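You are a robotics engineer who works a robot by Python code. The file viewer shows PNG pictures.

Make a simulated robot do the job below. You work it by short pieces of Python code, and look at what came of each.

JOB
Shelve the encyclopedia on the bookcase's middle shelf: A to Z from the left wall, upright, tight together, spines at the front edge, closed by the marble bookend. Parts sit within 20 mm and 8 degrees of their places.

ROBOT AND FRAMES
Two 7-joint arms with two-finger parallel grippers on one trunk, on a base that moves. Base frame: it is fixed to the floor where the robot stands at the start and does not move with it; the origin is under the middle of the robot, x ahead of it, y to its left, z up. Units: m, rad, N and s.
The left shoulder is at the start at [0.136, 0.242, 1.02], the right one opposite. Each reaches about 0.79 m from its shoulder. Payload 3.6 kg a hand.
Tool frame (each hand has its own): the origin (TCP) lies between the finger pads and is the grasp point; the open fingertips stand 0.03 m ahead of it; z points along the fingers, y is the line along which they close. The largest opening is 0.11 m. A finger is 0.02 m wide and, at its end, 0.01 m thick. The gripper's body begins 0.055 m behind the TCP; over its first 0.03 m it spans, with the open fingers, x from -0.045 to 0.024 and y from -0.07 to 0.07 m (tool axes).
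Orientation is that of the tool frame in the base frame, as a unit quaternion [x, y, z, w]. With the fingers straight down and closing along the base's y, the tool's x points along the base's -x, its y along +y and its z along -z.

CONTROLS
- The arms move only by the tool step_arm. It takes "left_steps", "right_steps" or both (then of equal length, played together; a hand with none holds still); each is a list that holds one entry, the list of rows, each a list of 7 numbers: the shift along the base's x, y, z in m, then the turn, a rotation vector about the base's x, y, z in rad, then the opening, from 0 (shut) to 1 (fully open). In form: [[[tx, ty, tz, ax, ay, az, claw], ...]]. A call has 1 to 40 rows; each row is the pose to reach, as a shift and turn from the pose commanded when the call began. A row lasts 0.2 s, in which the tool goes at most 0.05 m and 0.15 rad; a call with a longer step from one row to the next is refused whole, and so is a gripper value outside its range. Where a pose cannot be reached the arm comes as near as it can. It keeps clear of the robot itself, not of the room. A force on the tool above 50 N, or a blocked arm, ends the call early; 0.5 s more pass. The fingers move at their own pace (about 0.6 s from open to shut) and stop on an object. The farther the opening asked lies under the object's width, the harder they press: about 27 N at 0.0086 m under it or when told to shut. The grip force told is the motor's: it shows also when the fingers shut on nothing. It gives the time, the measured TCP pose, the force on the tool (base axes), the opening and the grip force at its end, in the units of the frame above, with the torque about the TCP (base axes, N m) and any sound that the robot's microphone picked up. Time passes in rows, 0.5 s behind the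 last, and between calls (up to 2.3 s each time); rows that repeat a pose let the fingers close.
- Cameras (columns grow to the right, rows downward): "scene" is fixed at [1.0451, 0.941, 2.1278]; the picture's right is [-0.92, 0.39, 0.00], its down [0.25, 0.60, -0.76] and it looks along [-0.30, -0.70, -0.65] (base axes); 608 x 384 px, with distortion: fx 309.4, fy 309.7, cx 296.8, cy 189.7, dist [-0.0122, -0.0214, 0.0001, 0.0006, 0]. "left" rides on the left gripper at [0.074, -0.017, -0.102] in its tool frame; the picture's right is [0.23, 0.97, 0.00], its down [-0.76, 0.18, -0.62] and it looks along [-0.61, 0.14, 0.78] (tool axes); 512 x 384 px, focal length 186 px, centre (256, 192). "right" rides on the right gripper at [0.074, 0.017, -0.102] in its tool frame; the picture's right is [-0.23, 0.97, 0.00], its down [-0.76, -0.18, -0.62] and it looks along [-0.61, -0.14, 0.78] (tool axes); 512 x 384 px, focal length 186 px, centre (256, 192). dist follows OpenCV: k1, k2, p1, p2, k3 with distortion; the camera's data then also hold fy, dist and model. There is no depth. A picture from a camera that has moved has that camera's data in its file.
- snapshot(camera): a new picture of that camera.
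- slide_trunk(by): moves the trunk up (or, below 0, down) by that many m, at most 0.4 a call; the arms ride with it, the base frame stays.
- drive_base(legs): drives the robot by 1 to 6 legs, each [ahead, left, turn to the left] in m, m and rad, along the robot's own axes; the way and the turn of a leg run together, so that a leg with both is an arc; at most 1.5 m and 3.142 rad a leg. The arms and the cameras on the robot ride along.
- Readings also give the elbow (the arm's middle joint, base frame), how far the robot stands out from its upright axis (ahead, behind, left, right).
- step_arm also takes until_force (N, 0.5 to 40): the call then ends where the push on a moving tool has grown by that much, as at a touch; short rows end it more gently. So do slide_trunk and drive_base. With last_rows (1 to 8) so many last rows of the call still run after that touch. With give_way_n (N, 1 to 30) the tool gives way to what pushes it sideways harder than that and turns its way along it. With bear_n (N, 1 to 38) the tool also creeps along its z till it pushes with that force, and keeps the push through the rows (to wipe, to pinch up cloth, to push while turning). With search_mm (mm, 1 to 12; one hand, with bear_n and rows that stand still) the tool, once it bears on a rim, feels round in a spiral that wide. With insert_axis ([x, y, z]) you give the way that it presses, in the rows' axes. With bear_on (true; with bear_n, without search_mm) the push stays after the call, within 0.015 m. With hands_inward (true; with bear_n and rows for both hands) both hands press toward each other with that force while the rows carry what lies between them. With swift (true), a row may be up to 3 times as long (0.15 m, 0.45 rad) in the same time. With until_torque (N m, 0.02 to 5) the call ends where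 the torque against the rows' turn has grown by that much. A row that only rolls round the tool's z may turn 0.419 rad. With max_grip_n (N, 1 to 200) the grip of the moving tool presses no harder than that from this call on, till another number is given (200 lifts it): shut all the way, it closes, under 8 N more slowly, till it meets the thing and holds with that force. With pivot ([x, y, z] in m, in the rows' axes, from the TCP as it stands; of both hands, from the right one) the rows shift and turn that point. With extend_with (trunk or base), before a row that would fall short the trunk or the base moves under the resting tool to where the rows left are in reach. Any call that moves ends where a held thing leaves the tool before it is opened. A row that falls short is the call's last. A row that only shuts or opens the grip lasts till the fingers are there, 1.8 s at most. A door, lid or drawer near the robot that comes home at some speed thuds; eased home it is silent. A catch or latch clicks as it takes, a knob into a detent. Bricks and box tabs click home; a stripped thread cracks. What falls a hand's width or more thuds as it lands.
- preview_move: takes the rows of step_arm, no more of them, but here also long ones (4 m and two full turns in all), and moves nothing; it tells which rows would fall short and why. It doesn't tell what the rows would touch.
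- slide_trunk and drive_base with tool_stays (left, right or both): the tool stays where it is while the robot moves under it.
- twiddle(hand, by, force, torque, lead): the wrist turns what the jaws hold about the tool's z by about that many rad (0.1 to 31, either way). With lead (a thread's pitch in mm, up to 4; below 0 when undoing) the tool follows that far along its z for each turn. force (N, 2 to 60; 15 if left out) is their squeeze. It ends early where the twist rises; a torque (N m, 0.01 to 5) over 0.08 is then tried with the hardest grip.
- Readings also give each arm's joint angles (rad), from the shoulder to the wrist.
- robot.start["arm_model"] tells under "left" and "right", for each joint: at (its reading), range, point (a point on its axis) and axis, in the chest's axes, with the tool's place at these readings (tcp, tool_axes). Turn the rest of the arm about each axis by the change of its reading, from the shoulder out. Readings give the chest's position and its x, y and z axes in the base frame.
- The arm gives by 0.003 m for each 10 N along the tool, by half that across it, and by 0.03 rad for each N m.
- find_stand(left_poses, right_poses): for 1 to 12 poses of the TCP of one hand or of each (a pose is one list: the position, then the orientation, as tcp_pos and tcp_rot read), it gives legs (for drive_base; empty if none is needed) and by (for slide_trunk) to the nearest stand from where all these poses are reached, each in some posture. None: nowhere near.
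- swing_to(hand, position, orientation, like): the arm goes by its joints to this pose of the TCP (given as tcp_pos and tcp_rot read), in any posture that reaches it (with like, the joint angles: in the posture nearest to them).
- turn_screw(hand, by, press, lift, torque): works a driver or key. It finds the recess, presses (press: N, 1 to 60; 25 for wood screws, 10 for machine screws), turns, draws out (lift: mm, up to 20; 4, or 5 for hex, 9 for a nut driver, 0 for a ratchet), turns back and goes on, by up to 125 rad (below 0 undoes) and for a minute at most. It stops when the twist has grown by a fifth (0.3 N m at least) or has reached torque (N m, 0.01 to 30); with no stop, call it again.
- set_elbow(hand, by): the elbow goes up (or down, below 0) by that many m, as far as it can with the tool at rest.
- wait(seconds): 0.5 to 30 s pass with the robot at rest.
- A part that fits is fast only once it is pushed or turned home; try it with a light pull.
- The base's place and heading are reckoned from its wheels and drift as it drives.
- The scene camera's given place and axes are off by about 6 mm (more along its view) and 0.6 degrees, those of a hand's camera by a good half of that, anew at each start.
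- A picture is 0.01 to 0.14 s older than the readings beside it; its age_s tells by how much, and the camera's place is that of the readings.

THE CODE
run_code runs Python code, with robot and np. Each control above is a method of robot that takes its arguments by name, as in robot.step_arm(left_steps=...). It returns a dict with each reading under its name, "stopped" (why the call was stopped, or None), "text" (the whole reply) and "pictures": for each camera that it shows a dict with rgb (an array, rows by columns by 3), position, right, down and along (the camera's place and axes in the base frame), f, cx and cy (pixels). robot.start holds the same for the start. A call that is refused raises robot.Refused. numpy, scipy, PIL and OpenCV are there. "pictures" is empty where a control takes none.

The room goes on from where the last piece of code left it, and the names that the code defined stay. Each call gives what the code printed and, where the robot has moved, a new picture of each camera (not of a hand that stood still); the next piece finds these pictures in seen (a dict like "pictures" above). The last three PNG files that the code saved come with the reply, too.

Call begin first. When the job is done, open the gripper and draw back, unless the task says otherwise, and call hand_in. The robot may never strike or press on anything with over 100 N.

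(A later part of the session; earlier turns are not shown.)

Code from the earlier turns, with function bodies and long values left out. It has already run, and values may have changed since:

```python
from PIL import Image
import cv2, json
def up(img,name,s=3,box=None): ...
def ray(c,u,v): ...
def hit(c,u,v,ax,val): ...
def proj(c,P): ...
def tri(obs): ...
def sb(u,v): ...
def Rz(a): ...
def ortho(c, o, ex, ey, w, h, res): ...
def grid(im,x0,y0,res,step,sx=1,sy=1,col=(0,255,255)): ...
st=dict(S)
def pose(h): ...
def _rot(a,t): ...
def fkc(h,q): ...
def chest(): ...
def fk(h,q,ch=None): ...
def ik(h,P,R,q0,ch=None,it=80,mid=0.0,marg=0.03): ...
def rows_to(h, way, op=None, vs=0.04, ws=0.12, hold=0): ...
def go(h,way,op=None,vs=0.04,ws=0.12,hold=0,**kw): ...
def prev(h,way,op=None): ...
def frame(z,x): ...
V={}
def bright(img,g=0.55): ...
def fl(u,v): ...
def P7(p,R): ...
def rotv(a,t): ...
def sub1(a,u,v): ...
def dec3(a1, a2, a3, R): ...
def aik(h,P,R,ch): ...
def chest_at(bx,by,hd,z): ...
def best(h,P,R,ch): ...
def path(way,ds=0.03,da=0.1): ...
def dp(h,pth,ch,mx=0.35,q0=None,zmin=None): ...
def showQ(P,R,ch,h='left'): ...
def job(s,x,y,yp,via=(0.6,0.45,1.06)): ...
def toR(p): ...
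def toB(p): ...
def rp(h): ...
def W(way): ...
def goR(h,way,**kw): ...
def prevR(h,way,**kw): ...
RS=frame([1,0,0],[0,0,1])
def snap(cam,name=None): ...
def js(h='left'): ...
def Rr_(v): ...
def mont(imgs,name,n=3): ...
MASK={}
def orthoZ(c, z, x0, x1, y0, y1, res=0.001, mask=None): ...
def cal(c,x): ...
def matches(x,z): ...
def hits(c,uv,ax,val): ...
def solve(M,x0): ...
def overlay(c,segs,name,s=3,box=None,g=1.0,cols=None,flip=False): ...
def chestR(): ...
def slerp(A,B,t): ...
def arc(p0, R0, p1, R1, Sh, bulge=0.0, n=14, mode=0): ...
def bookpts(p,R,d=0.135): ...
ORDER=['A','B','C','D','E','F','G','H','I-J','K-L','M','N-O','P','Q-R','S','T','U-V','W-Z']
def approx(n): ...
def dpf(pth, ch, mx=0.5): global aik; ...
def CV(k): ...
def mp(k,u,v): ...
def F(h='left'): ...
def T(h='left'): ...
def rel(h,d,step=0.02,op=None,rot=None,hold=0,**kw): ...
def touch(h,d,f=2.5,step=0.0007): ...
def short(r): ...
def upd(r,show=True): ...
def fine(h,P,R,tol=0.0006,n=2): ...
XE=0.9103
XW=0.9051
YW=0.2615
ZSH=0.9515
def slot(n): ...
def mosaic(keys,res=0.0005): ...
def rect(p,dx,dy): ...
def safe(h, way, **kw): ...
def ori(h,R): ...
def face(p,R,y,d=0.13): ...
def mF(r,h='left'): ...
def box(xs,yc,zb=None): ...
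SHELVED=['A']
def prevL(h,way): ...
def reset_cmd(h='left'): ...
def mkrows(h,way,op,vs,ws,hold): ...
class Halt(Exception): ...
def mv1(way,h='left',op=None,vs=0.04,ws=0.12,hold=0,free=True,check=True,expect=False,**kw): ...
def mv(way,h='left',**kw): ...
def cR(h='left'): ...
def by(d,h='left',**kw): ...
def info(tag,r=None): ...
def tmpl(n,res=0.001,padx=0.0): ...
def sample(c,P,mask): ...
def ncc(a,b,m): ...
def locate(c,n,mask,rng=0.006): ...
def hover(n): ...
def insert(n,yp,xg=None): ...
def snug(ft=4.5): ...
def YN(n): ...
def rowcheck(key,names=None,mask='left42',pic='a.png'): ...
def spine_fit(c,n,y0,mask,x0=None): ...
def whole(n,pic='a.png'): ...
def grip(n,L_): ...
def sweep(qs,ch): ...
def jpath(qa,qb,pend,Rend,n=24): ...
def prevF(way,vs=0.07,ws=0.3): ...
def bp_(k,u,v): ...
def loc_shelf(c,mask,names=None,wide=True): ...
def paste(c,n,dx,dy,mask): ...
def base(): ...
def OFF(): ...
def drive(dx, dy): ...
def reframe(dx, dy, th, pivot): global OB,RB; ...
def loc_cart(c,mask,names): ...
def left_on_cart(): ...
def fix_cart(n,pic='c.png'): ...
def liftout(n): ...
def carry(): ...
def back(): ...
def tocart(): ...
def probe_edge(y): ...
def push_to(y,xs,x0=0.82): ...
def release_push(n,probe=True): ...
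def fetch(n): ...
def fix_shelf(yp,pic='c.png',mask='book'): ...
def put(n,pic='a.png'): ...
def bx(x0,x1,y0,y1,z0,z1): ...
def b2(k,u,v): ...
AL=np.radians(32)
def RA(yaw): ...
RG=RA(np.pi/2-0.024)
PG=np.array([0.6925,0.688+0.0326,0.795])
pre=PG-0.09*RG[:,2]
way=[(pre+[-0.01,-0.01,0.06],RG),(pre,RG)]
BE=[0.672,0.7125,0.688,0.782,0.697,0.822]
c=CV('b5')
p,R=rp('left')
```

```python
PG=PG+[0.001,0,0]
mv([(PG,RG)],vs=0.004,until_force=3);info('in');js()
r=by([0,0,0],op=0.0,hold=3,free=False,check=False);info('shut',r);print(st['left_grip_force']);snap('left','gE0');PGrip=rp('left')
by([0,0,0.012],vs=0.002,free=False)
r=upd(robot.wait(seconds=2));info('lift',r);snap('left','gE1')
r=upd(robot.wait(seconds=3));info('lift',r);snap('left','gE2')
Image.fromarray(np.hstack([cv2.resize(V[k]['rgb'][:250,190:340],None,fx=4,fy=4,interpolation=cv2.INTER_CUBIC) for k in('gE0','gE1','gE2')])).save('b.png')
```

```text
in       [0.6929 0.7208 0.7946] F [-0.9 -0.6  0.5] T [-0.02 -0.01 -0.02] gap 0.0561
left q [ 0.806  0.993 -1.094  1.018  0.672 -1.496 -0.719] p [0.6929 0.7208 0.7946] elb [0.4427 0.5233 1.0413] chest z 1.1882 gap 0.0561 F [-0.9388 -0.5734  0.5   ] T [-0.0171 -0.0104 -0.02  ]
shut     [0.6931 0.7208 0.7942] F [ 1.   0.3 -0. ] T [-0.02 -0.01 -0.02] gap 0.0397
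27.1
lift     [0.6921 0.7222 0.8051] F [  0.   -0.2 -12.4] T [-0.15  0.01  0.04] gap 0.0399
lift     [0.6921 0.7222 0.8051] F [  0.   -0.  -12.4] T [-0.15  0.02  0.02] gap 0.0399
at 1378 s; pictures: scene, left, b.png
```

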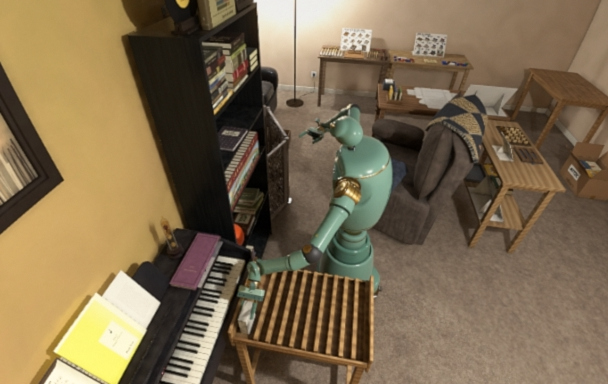

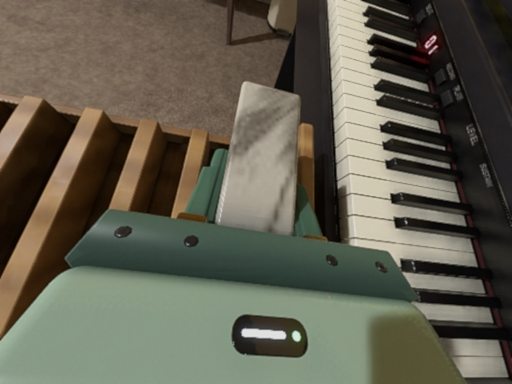

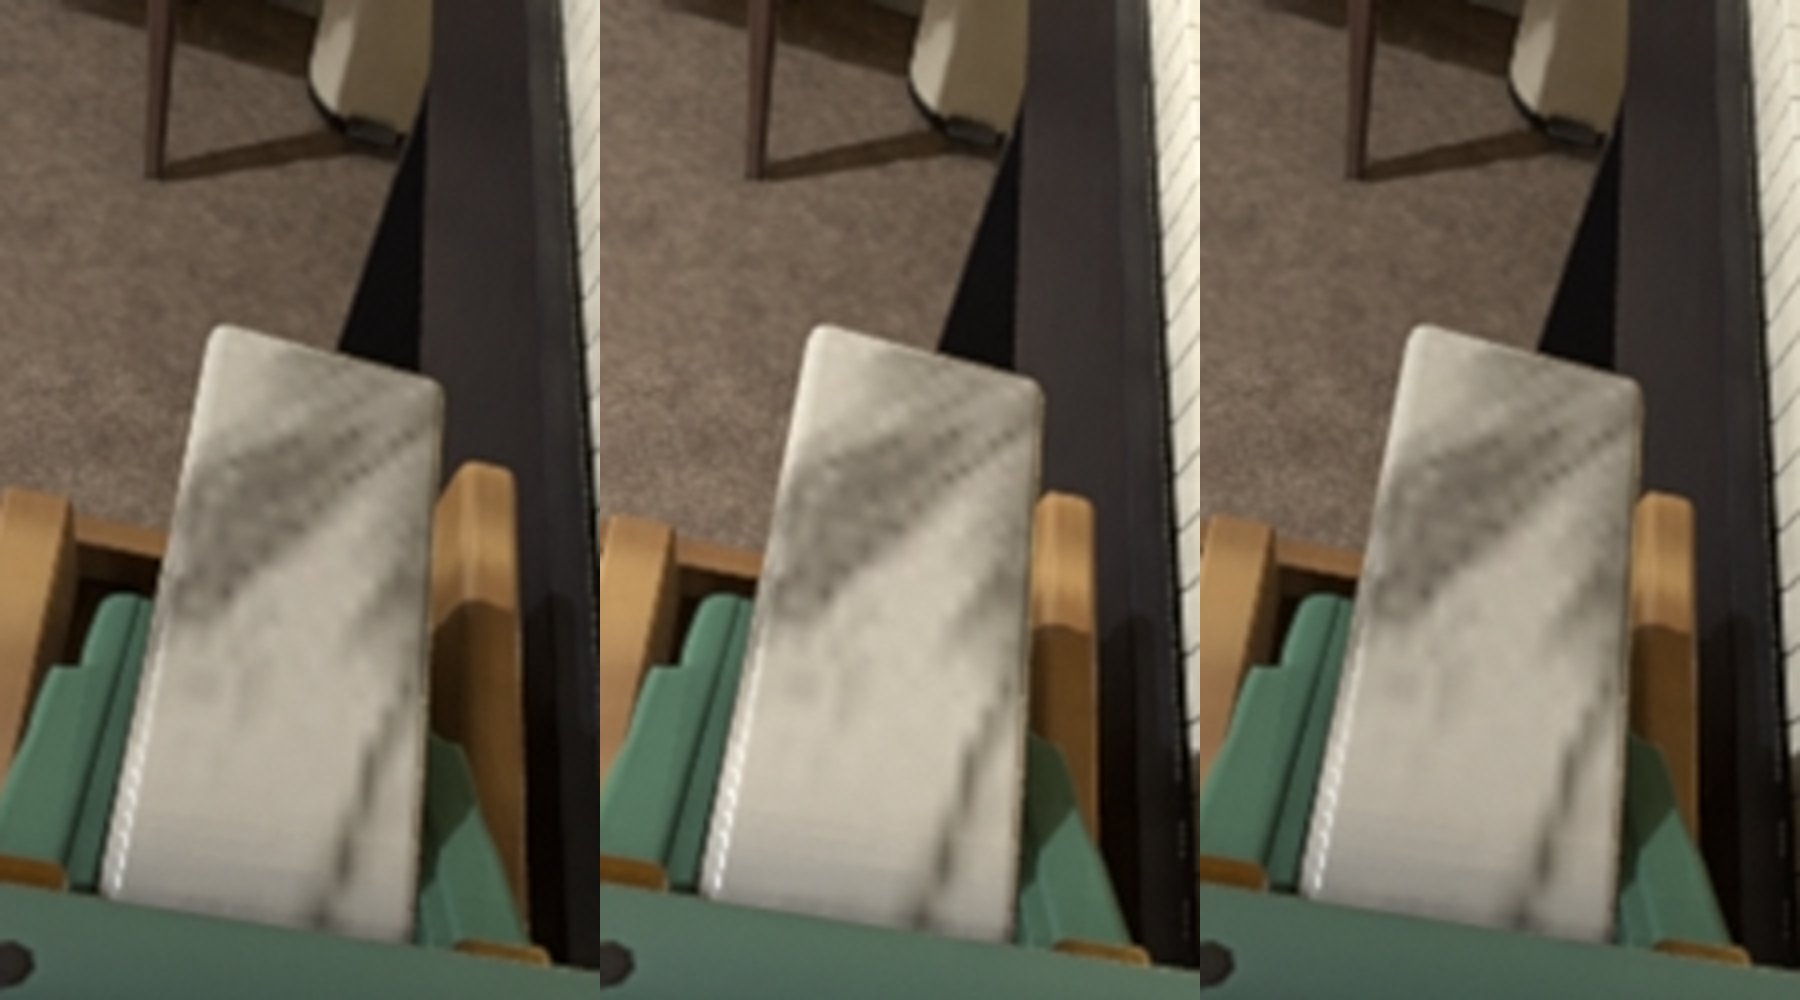

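```python
p,R=cR();mv([(p+[-0.01,-0.01,0.135],R)],vs=0.012);info('up')
o=OFF()
way=[(o+[0.70,0.58,0.98],RA(1.2)),(o+[0.74,0.38,1.0],RA(0.6)),(o+[0.76,0.10,1.03],RA(0))]
print(prevF(way))
mv(way,vs=0.02,ws=0.06);info('front');js();snap('left','gE3')
c=snap('right');up(bright(c['rgb'],0.8),'a.png',5,(100,0,340,200))
Image.fromarray(np.hstack([cv2.resize(V[k]['rgb'][:250,190:340],None,fx=4,fy=4,interpolation=cv2.INTER_CUBIC) for k in('gE0','gE3')])).save('b.png')
```

```text
up       [0.6844 0.7107 0.9422] F [  0.7  -0.2 -11.3] T [-0.16  0.02  0.  ] gap 0.0399
(10, 'every row is in reach')
front    [0.7499 0.1086 1.0296] F [ -0.2  -0.4 -11.3] T [ 0.03  0.15 -0.04] gap 0.0399
left q [ 1.162  0.435 -1.216  2.21   0.965 -2.253 -1.052] p [0.7499 0.1086 1.0296] elb [0.5704 0.3824 1.0393] chest z 1.1874 gap 0.0399 F [ -0.2371  -0.3792 -11.3   ] T [ 0.028  0.146 -0.04 ]
at 1388 s; pictures: scene, right, left, a.png, b.png
```

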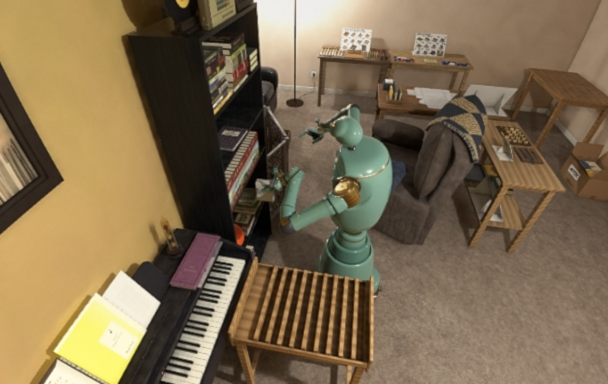

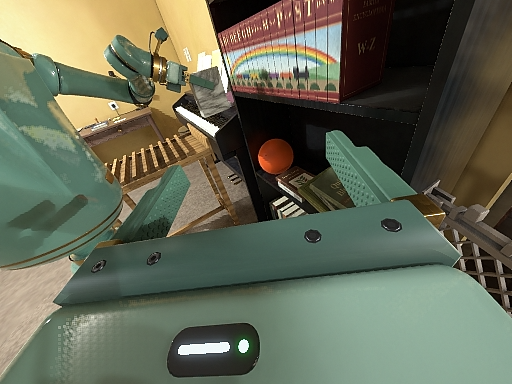

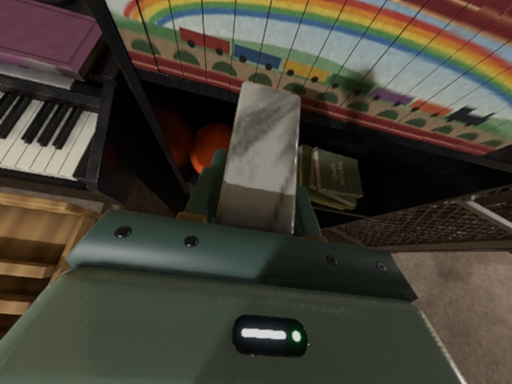

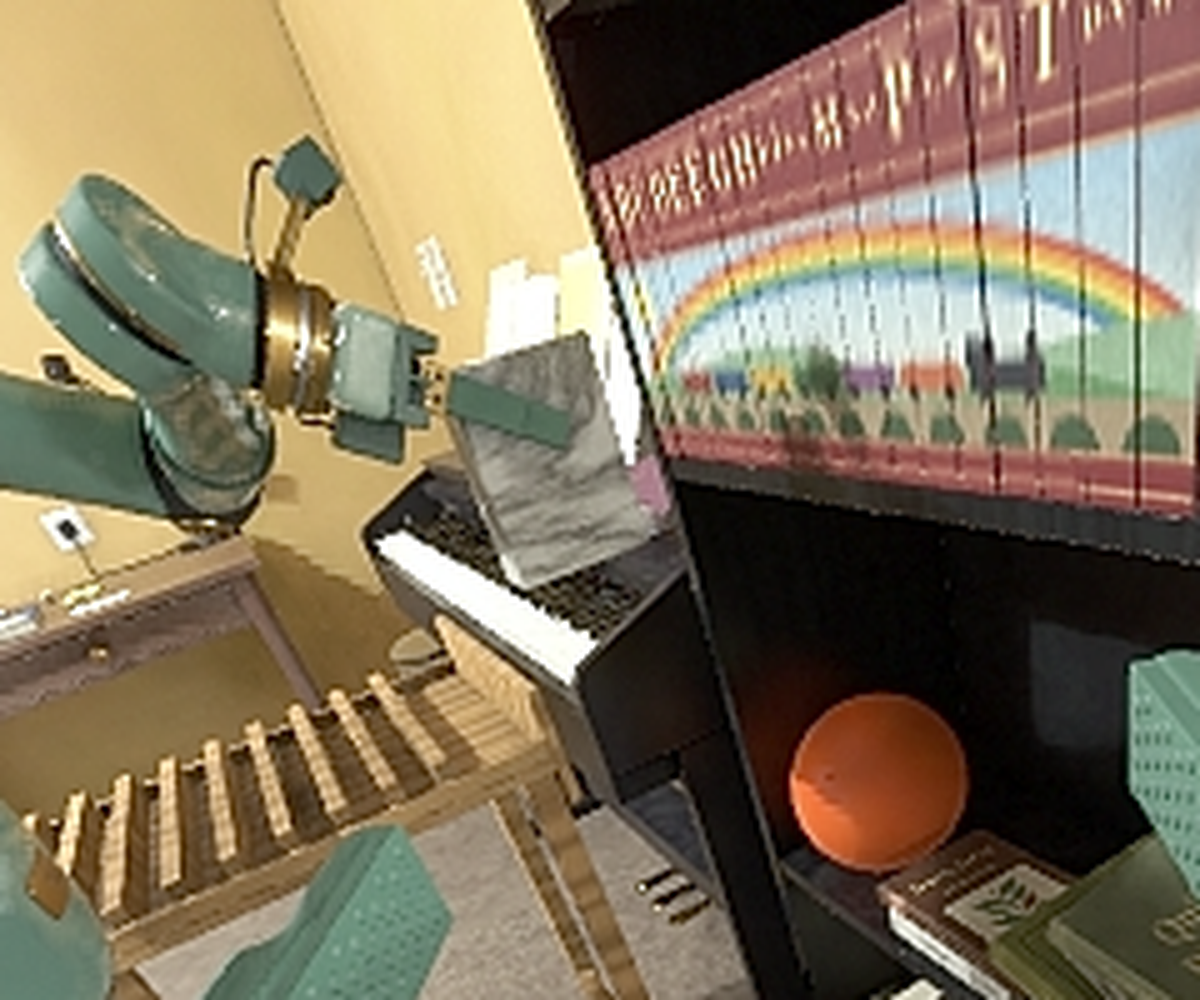

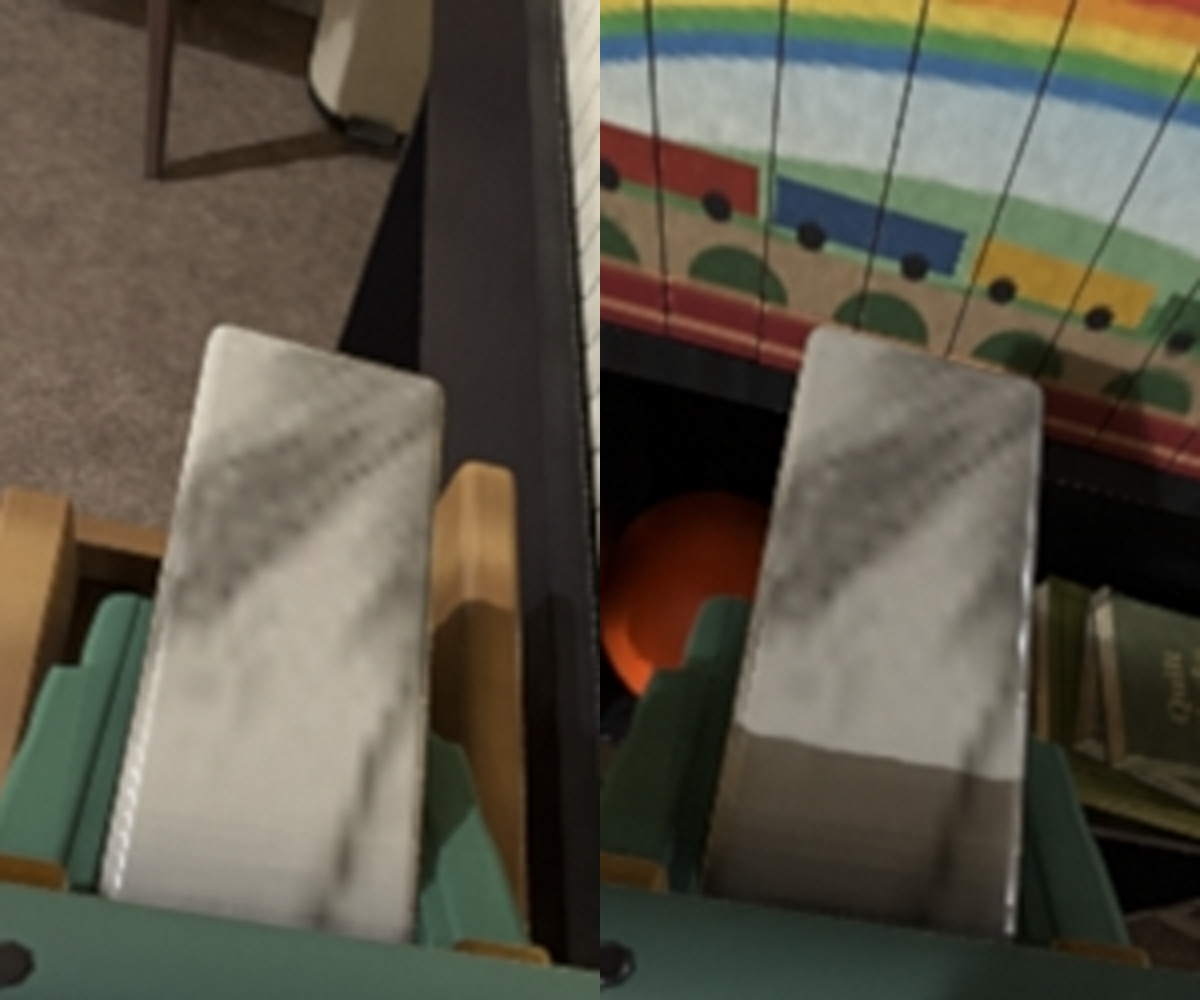

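```python
p,R=rp('left')
for u,v in[(451,373),(587,331),(652,538),(526,588)]: print('block',hit(c,100+(u+.5)/5-.5,(v+.5)/5-.5,1,p[1]-0.02)-p)
for u,v in[(307,135),(343,180),(262,158)]: print('camera',hit(c,100+(u+.5)/5-.5,(v+.5)/5-.5,1,p[1]+0.005)-p)
upd(robot.slide_trunk(by=0.07,tool_stays='left'));reset_cmd();reset_cmd('right')
o=OFF();mv([(o+[0.76,0.08,1.06],RA(0))],vs=0.02)
drive(0,-0.32);info('driven')
m=MASK['left42'].copy();cv2.fillPoly(m,[np.array([(240,76),(306,90),(304,175),(332,238),(170,212),(205,145),(226,145)])],0);MASK['bend']=m
YB=YW-0.54-0.02
for it in range(2):
    mv([([0.72,YB-0.0,1.06],RA(0))],vs=0.02);snap('left','fx')
    x_,q_,yc=loc_shelf(CV('fx'),MASK['bend'],SHELVED[-8:],wide=it==0);print(x_.round(2),q_)
    if q_<0.75: break
    reframe(x_[0]/1000,x_[1]/1000,0,[XE,YB])
snap('left','fx');js()
overlay(CV('fx'),[box(XE,YN(n)) for n in SHELVED]+[[[XE,YW,ZSH],[XE,-0.43,ZSH]],[[XW,-0.43,0.8],[XW,-0.43,1.2]]],'a.png',3,(0,0,512,250),g=0.6)
```

```text
block [-0.0307 -0.02    0.0383]
block [ 0.0568 -0.02    0.0376]
block [ 0.0582 -0.02   -0.0836]
block [-0.0361 -0.02   -0.0836]
camera [-0.0504  0.005   0.1517]
camera [-0.0418  0.005   0.1317]
camera [-0.0765  0.005   0.1472]
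drove to [ 0.0002 -0.3283 -0.005 ]
driven   [ 0.7613 -0.2402  1.0613] F [  0.1   0.2 -11.8] T [0.02 0.16 0.  ] gap 0.0399
[0.88 6.2  0.79 2.39] 0.9087239243615979
[ 0.51 -1.61  1.17  0.9 ] 0.910571679920357
left q [ 1.035  0.225 -1.332  2.077  0.834 -2.313 -0.96 ] p [ 0.7201 -0.296   1.0589] elb [ 0.5585 -0.0164  1.0795] chest z 1.2562 gap 0.0399 F [  0.2938  -0.2892 -12.5   ] T [ 0.0176  0.1631 -0.01  ]
at 1395 s; pictures: scene, right, left, a.png
```

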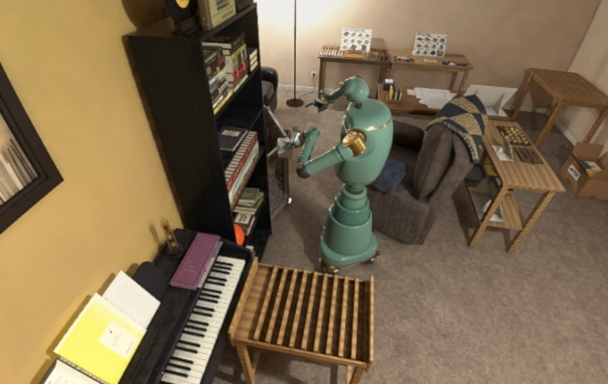

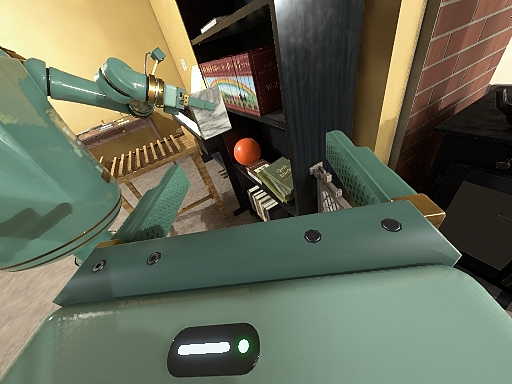

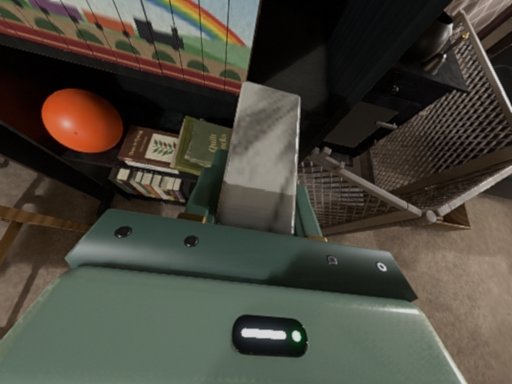

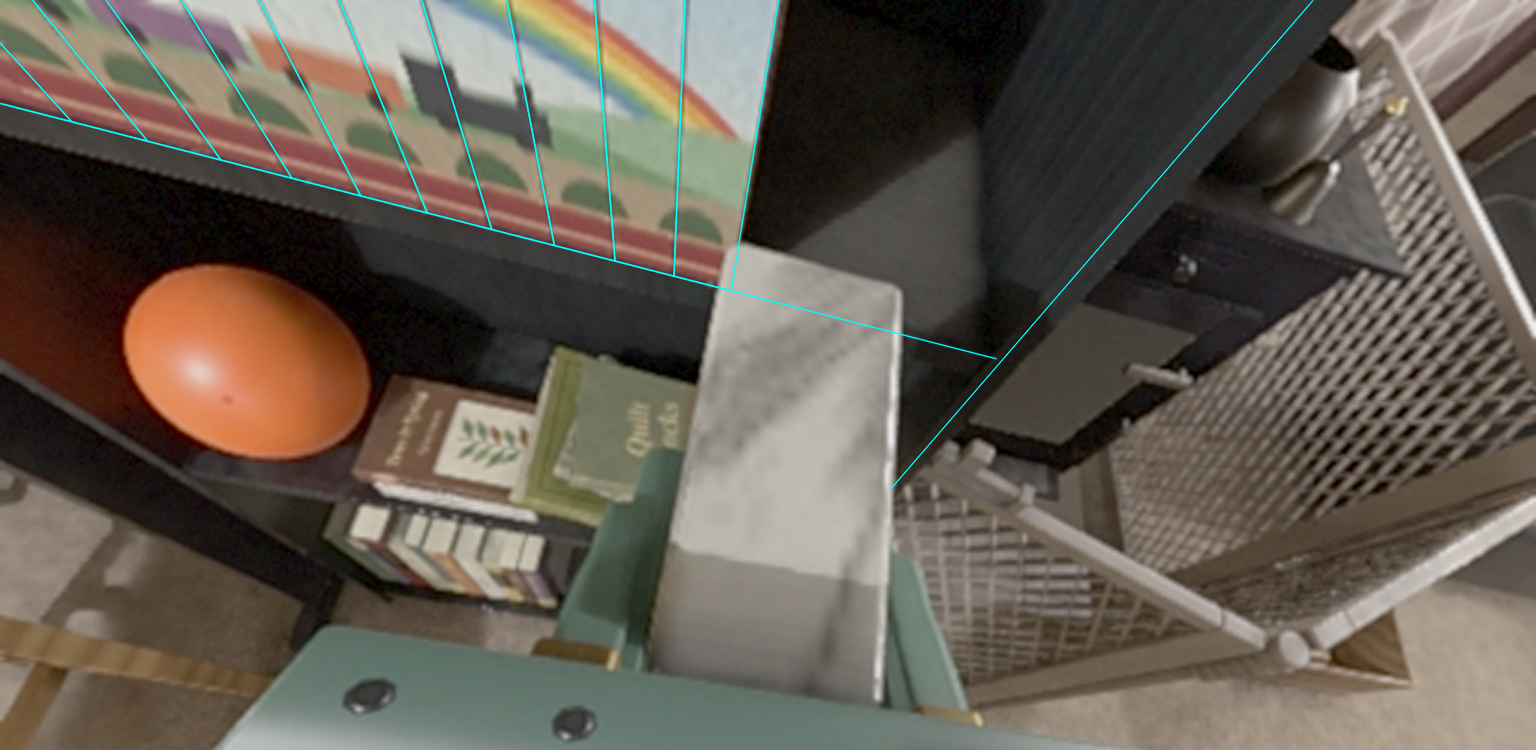

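```python
y1=YB-0.028;R0=RA(0)
print(prevF([([0.80,y1,1.06],R0),([0.92,y1,1.06],R0),([0.92,y1,1.04],R0),([0.84,y1,1.09],R0),([0.80,y1,1.0],RS),([0.875,y1,0.99],RS),([0.875,YB,0.99],RS)]))
mv([([0.81,y1,1.06],R0)],vs=0.02)
mv([([0.919,y1,1.06],R0)],vs=0.004,until_force=4);info('in')
r=by([0,0,-0.02],vs=0.0005,until_force=8,expect=True,free=False);info('down'+('*' if r['stopped'] else ' none'))
for i in range(6):
    r=by([0,0,-0.0004],hold=3,free=False,check=False);info('set',r)
    if mF(r)[2]>-2: break
c=snap('right');up(bright(c['rgb'],0.7),'a.png',5,(150,0,350,160))
```

```text
(12, 'every row is in reach')
in       [ 0.921  -0.327   1.0607] F [ -0.1  -0.4 -12.5] T [-0.03  0.2   0.  ] gap 0.0399
down*    [ 0.9181 -0.3261  1.0447] F [ 1.4 -0.8 -6.8] T [-0.16  0.02  0.02] gap 0.0399
set      [ 0.9181 -0.3263  1.0447] F [ 1.7  0.9 -7.4] T [-0.06  0.04  0.01] gap 0.0399
set      [ 0.9181 -0.3264  1.0447] F [ 1.5  0.6 -8.1] T [-0.05  0.08  0.03] gap 0.0399
set      [ 0.918  -0.3265  1.0447] F [ 1.3  1.1 -5. ] T [-0.    0.02  0.02] gap 0.0399
set      [ 0.918  -0.3265  1.0447] F [ 2.1  1.5 -4.3] T [-0.    0.02  0.03] gap 0.0399
set      [ 0.9177 -0.3261  1.0447] F [ 2.6  0.2 -2.6] T [-0.13 -0.01  0.05] gap 0.0399
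set      [ 0.918  -0.3262  1.0447] F [ 1.4  0.9 -1.3] T [-0.08  0.11  0.02] gap 0.0399
at 1416 s; pictures: scene, left, a.png
```

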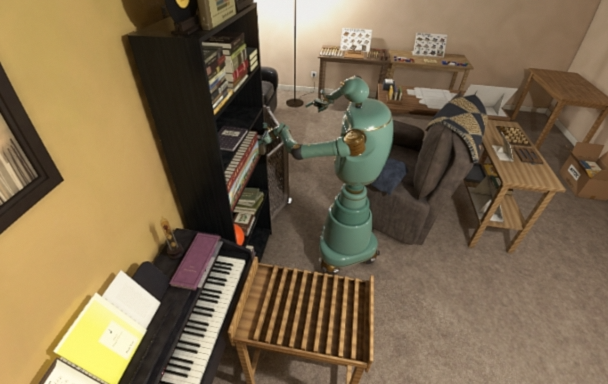

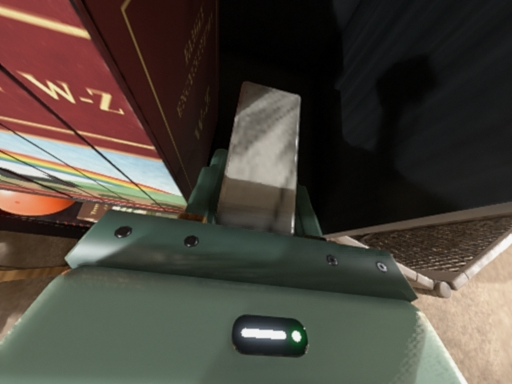

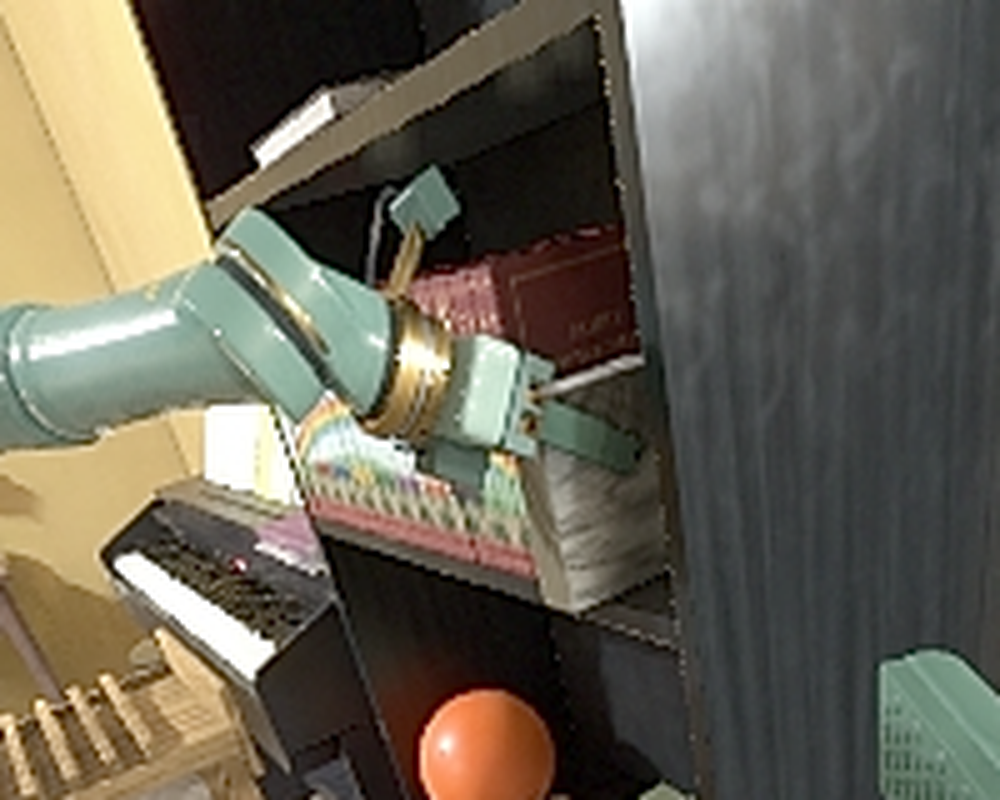

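```python
p,R=cR();r=mv1([(p,R,0.47)],hold=3,free=False,check=False);info('open',r)
by(-0.095*R0[:,2],vs=0.005,until_force=4);info('out')
mv([([0.80,y1,1.05],RA(0)),([0.79,y1,1.01],RS)],ws=0.08);js()
probe_edge(YB+0.04)
mv([([0.80,y1,0.99],RS)],op=0.5);snap('left','e1');js()
overlay(CV('e1'),bx(0.885,0.975,y1-0.02,y1+0.02,ZSH,ZSH+0.12)+[box(XE,YN('W-Z'))],'a.png',3,(100,0,440,260),g=0.7)
```

```text
open     [ 0.918  -0.3257  1.0455] F [-0.1 -0.2 -1.3] T [-0.02  0.03 -0.01] gap 0.0519
out      [ 0.8391 -0.3264  1.0936] F [0.3 0.2 0. ] T [ 0.01 -0.    0.05] gap 0.0519
left q [ 1.086  0.133 -1.719  1.581  0.003 -1.869 -0.784] p [ 0.7892 -0.3281  1.0111] elb [ 0.5662 -0.0481  1.084 ] chest z 1.2563 gap 0.0519 F [-0.1329 -0.5499 -0.4   ] T [-0.0256 -0.0156 -0.01  ]
edge off by 0.0009 [-1.5  1.1  0.9]
left q [ 1.073  0.108 -1.735  1.48  -0.037 -1.798 -0.761] p [ 0.8022 -0.3269  0.9894] elb [ 0.5657 -0.0565  1.076 ] chest z 1.2559 gap 0.0549 F [ 0.7016  0.1942 -0.6   ] T [-0.0014 -0.036   0.04  ]
at 1435 s; pictures: scene, right, left, a.png
```

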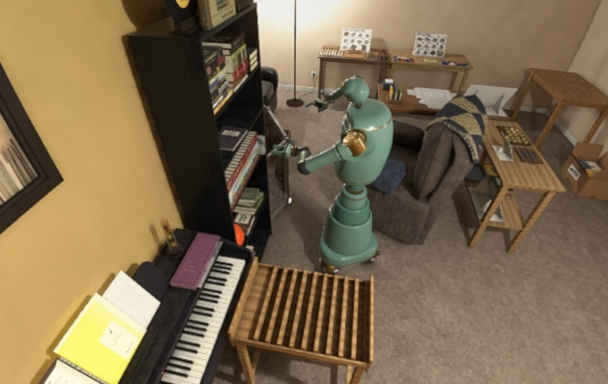

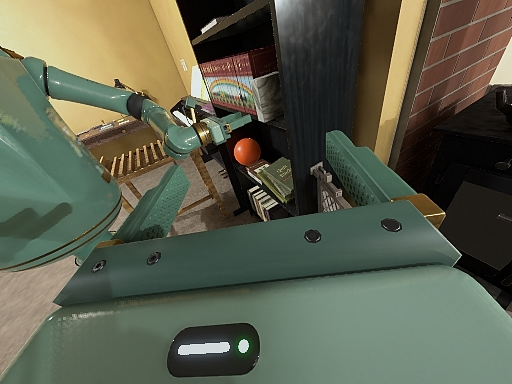

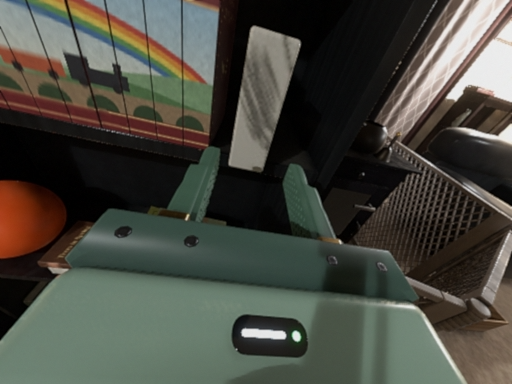

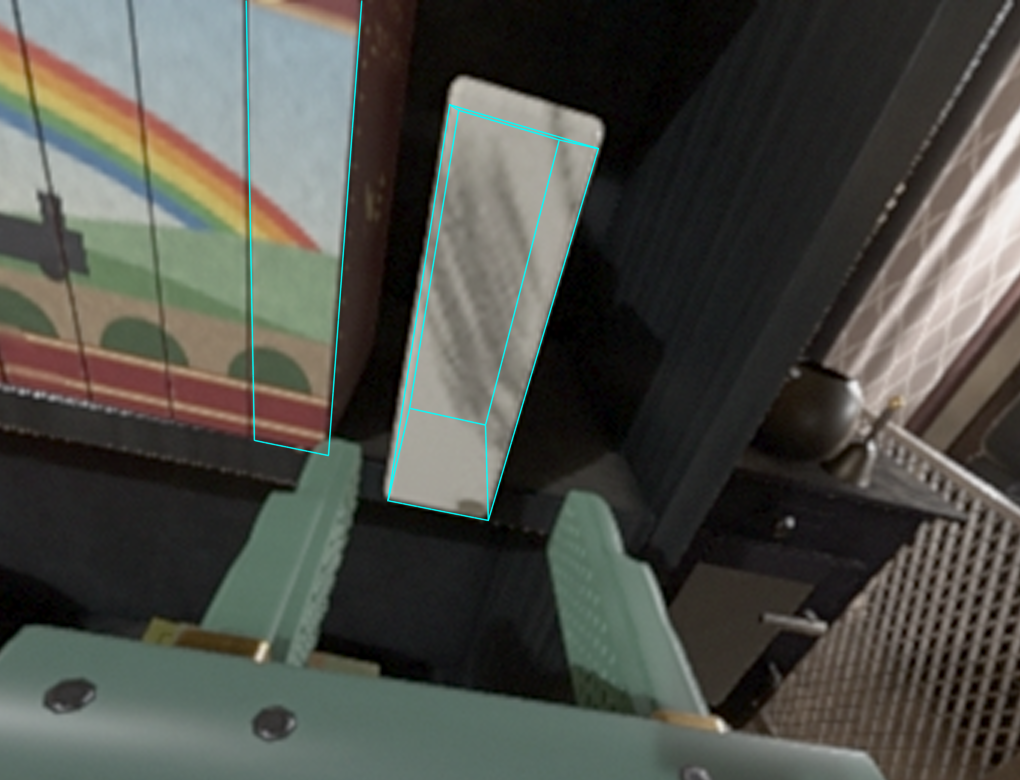

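```python
mv([([0.85,y1+0.001,0.985],RS)],vs=0.01)
mv([([0.876,y1+0.001,0.985],RS)],vs=0.003,until_force=3);info('in')
r=by([0,0,0],op=0.0,hold=3,free=False,check=False);info('shut',r)
r=by([0,0.018,0],vs=0.001,until_force=14,free=False);info('drag');print(ori('left',RS))
for i in range(14):
    r=by([0,0.001,0],hold=3,free=False,check=False);info('step',r)
    if mF(r)[1]<-11: break
print(ori('left',RS));snap('left','e2');up(bright(V['e2']['rgb'],0.7),'a.png',3,(100,0,440,260))
```

```text
in       [ 0.8755 -0.3254  0.9842] F [0.1 0.4 0.1] T [-0.01  0.   -0.01] gap 0.0549
shut     [ 0.8756 -0.326   0.9842] F [1.  0.2 0.1] T [-0.01 -0.05 -0.01] gap 0.0396
drag     [ 0.8746 -0.3104  0.9842] F [-1.9 -4.1  0. ] T [ 0.06 -0.02 -0.23] gap 0.0396
[ 0.001   0.0017 -0.012 ]
step     [ 0.8746 -0.3087  0.9855] F [-0.3 -5.1  0. ] T [ 0.04 -0.1  -0.29] gap 0.0396
step     [ 0.8745 -0.3063  0.9847] F [-0.1 -4.6 -0.3] T [-0.04  0.26 -0.21] gap 0.0396
step     [ 0.8744 -0.306   0.9845] F [-1.5 -4.2  0.1] T [-0.09  0.25 -0.2 ] gap 0.0396
step     [ 0.8744 -0.3058  0.9845] F [-1.1 -4.8 -0.2] T [ 0.02  0.19 -0.2 ] gap 0.0396
step     [ 0.8761 -0.3034  0.984 ] F [-0.3 -4.7 -0.1] T [ 0.06  0.03 -0.21] gap 0.0396
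step     [ 0.8761 -0.3032  0.984 ] F [-0.6 -4.7  0.2] T [ 0.    0.15 -0.2 ] gap 0.0396
step     [ 0.8747 -0.302   0.9841] F [-0.3 -4.9  0.3] T [-0.05  0.29 -0.21] gap 0.0396
step     [ 0.8743 -0.3016  0.9842] F [-0.1 -4.1  0.4] T [ 0.04  0.   -0.22] gap 0.0396
step     [ 0.8744 -0.3016  0.9842] F [-0.1 -4.3 -0. ] T [-0.    0.2  -0.22] gap 0.0396
step     [ 0.8756 -0.2998  0.9836] F [-0.2 -5.  -0.2] T [ 0.06 -0.16 -0.35] gap 0.0396
step     [ 0.8736 -0.2981  0.9853] F [-0.2 -4.1  0.2] T [-0.01  0.24 -0.21] gap 0.0396
step     [ 0.8735 -0.298   0.9853] F [-0.9 -4.6  0.1] T [-0.01  0.23 -0.18] gap 0.0396
step     [ 0.8741 -0.2964  0.9846] F [-0.2 -4.9  0. ] T [ 0.01  0.22 -0.16] gap 0.0396
step     [ 0.8741 -0.2963  0.9846] F [-0.3 -7.1  0.1] T [ 0.02  0.19 -0.17] gap 0.0396
[ 0.0014  0.0004 -0.0151]
at 1456 s; pictures: scene, right, left, a.png
```

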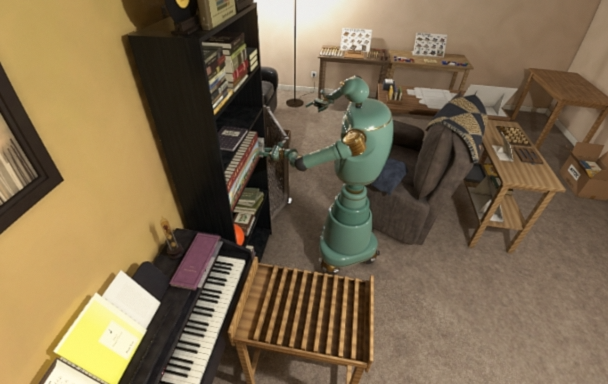

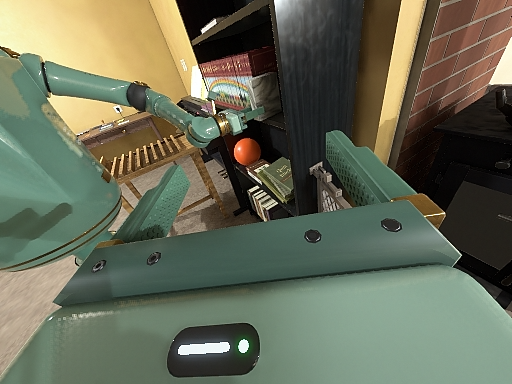

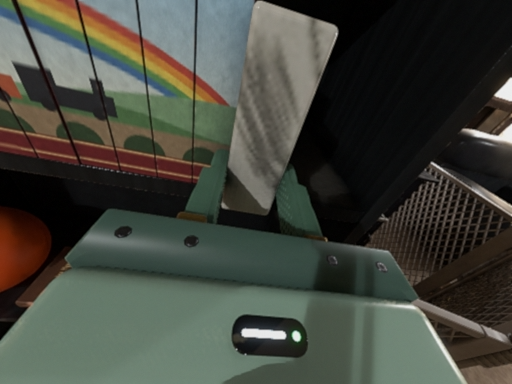

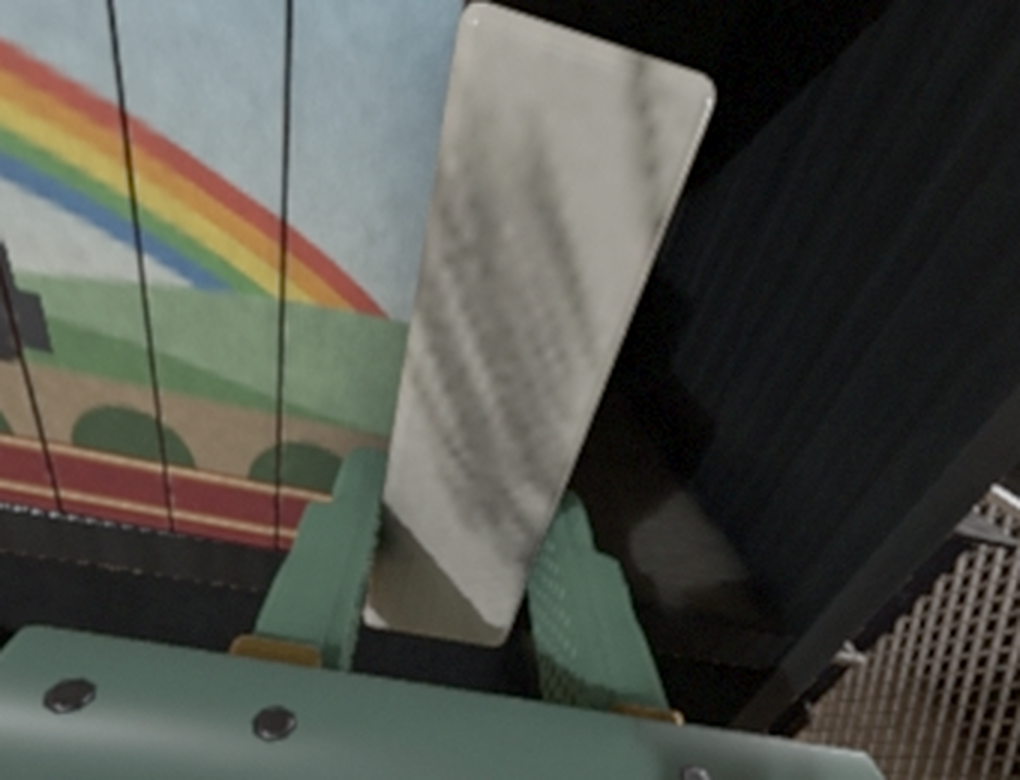

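```python
p,R=cR();r=mv1([(p+[0,-0.0003,0],Rz(0.018)@R)],ws=0.006,hold=3,free=False,check=False);info('square',r);print(ori('left',RS))
for i in range(4):
    if mF(r)[1]<-9.5: break
    r=by([0,0.0005,0],hold=3,free=False,check=False);info('step',r)
print(ori('left',RS));yb=rp('left')[0][1]
p,R=cR();mv1([([p[0],yb,p[2]],R,0.48)],hold=3,free=False,check=False);info('open')
by([-0.04,0,0],vs=0.005)
mv([([0.838,yb-0.003,0.985],RS)],op=0.0,hold=2);info('behind');snap('left','e3')
mv([([XE-0.03+0.0125,yb-0.002,0.985],RS)],vs=0.0015,until_force=14,free=False);info('pushed')
by([-0.05,0,0],vs=0.008)
mv([([0.80,yb-0.017,1.06],RS)],op=0.5);snap('left','e4')
mv([([0.80,yb-0.017,1.10],Rr_([0,0.3,0])@RS)],op=1.0);snap('left','e5')
B_=bx(XE+0.011,XE+0.101,yb-0.02,yb+0.02,ZSH,ZSH+0.127)+[box(XE,YN('W-Z'))]
Image.fromarray(np.hstack([overlay(CV(k),B_,None,4,(160,0,380,230),g=0.65) for k in('e4','e5')])).save('a.png')
```

```text
square   [ 0.8741 -0.2965  0.9847] F [ 0.6 -6.3 -0.2] T [-0.   -0.07 -0.59] gap 0.0396
[ 0.0029  0.0052 -0.0093]
step     [ 0.8741 -0.2965  0.9847] F [ 0.3 -6.1  0.2] T [-0.02 -0.06 -0.62] gap 0.0396
step     [ 0.8741 -0.2964  0.9846] F [ 0.6 -7.4 -0.1] T [ 0.03 -0.06 -0.54] gap 0.0396
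step     [ 0.8741 -0.2964  0.9846] F [ 1.  -8.   0.2] T [ 0.02 -0.05 -0.6 ] gap 0.0396
step     [ 0.8741 -0.2964  0.9846] F [ 1.8 -9.6  0.3] T [ 0.01 -0.05 -0.52] gap 0.0396
[ 0.0016  0.0049 -0.0106]
open     [ 0.8759 -0.2947  0.9847] F [ 0.   0.1 -0.2] T [-0.01 -0.01  0.03] gap 0.0529
behind   [ 0.8384 -0.3005  0.985 ] F [-0.5 -0.1 -0.8] T [-0.01 -0.01  0.01] gap 0.0003
pushed   [ 0.8896 -0.2994  0.9856] F [-6.9  0.6  2.3] T [-0.04 -0.   -0.03] gap 0.0003
at 1476 s; pictures: scene, right, left, a.png
```

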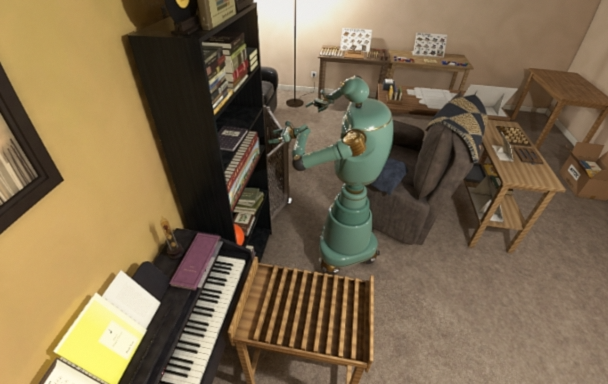

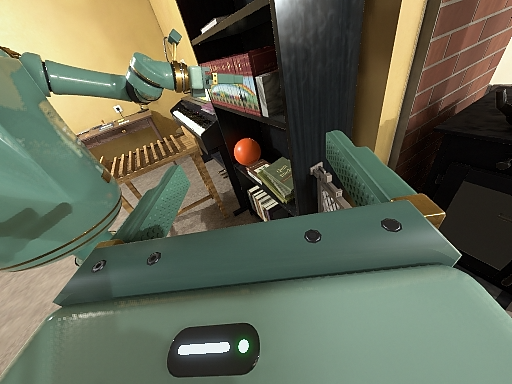

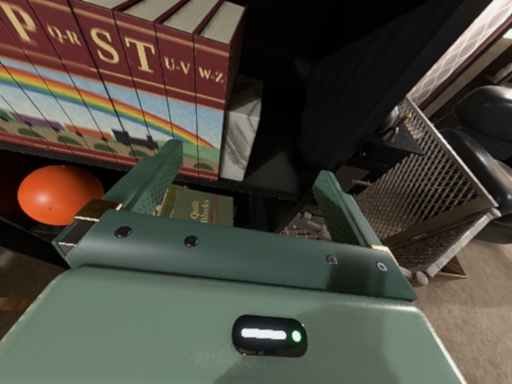

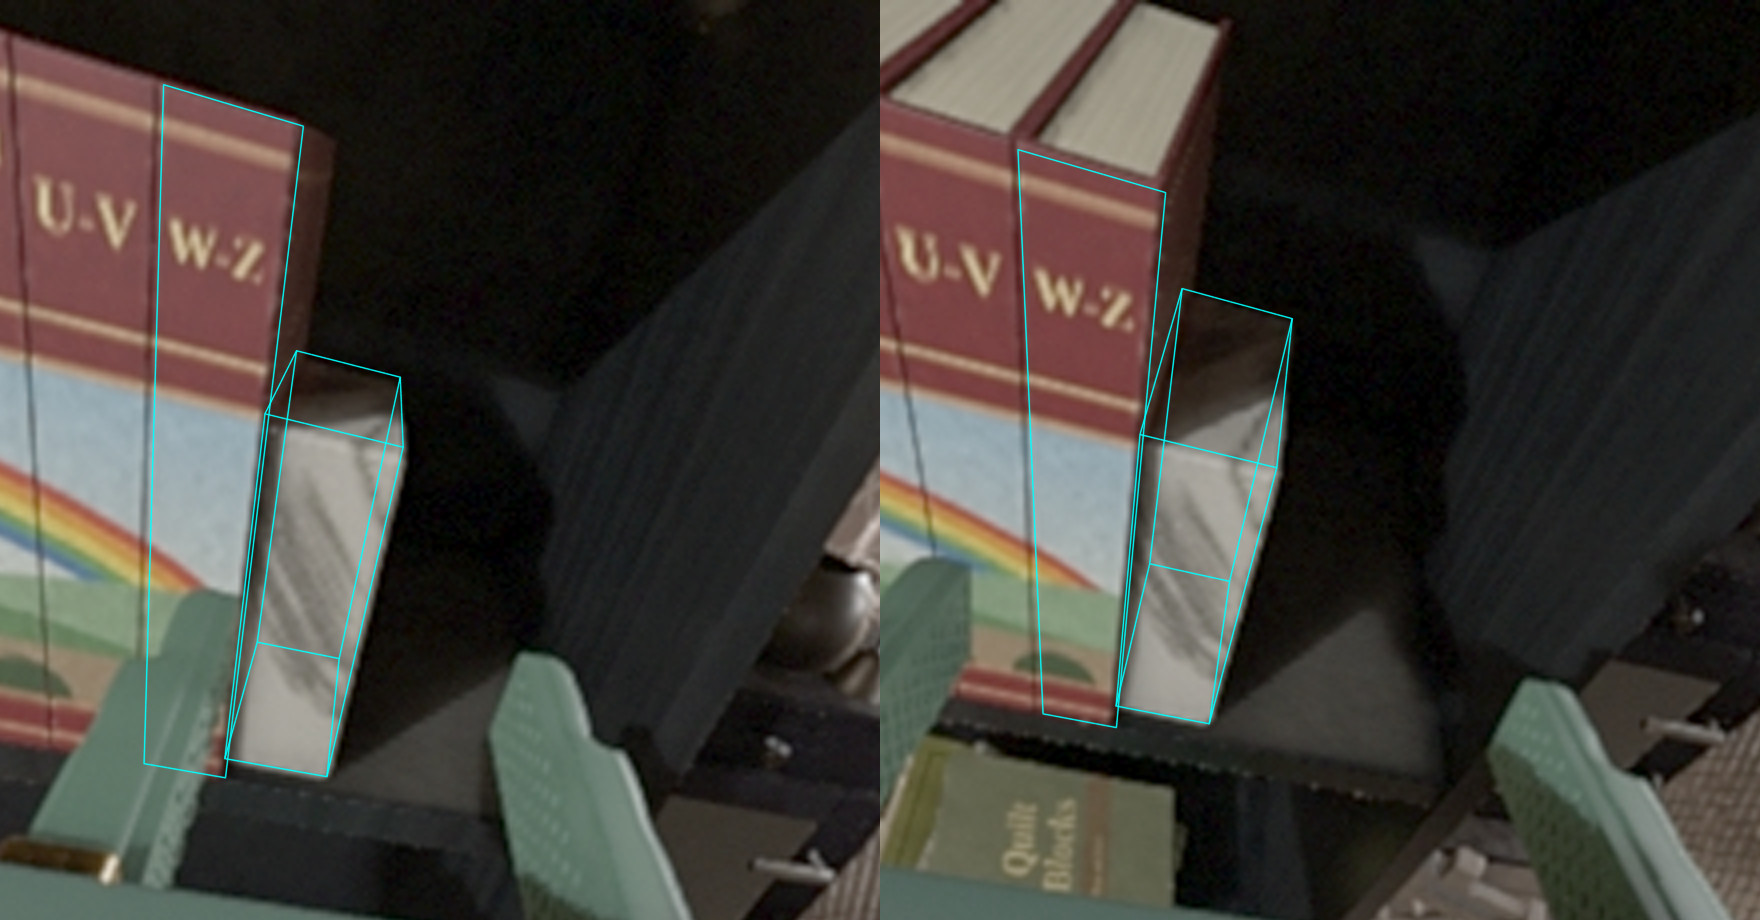

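```python
o=OFF();mv([(o+[0.72,0.06,1.03],RS)],op=1.0)
drive(-0.12,-0.12)
o=OFF();mv([(o+[0.72,0.10,1.0],Rz(0.15)@Rr_([0,-0.1,0])@RS)]);snap('left','z1');js()
x_,q_,yc=loc_shelf(CV('z1'),MASK['left'],SHELVED);print(x_.round(2),round(q_,3))
reframe(x_[0]/1000,x_[1]/1000,x_[2]/100,[XE,yc]);snap('left','z1');c=CV('z1')
print({n:tuple(float(a) for a in np.round(spine_fit(c,n,YN(n),MASK['left'])[:2],1)) for n in ORDER})
im=ortho(c,[XE+0.001,0.32,1.26],[0,-1,0],[0,0,-1],0.8,0.38,0.0005);im=bright(im,0.75)
for y in(YW,YW-0.54,YW-0.58): u=int((0.32-y)/0.0005);cv2.line(im,(u,560),(u,700),(0,255,255),1)
Image.fromarray(im).save('a.png')
up(bright(snap('right')['rgb'],0.75),'b.png',4,(140,0,460,200))
up(snap('scene')['rgb'],'c.png',3)
```

```text
drove to [-0.1222 -0.1124 -0.003 ]
left q [ 0.883  0.374 -1.691  1.868 -0.136 -2.176 -0.689] p [ 0.5976 -0.0112  1.0001] elb [0.3939 0.2405 1.0423] chest z 1.2563 gap 0.11 F [-0.2039 -0.2417 -0.1   ] T [0.   0.   0.01]
[-1.7   7.07  1.71 -2.29] 0.881
{'A': (3.9, 5.9), 'B': (-0.6, 1.3), 'C': (-1.5, -2.7), 'D': (0.8, 4.3), 'E': (-0.2, -0.8), 'F': (1.8, 4.8), 'G': (0.3, 1.6), 'H': (1.0, 3.3), 'I-J': (-0.0, 6.1), 'K-L': (-0.2, 6.3), 'M': (-0.6, 0.5), 'N-O': (-0.1, 2.7), 'P': (-1.4, 3.5), 'Q-R': (-0.3, 1.3), 'S': (-1.5, 4.0), 'T': (-1.4, 3.1), 'U-V': (-0.5, 1.1), 'W-Z': (-0.9, 1.3)}
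at 1481 s; pictures: scene, right, left, a.png, b.png, c.png
```

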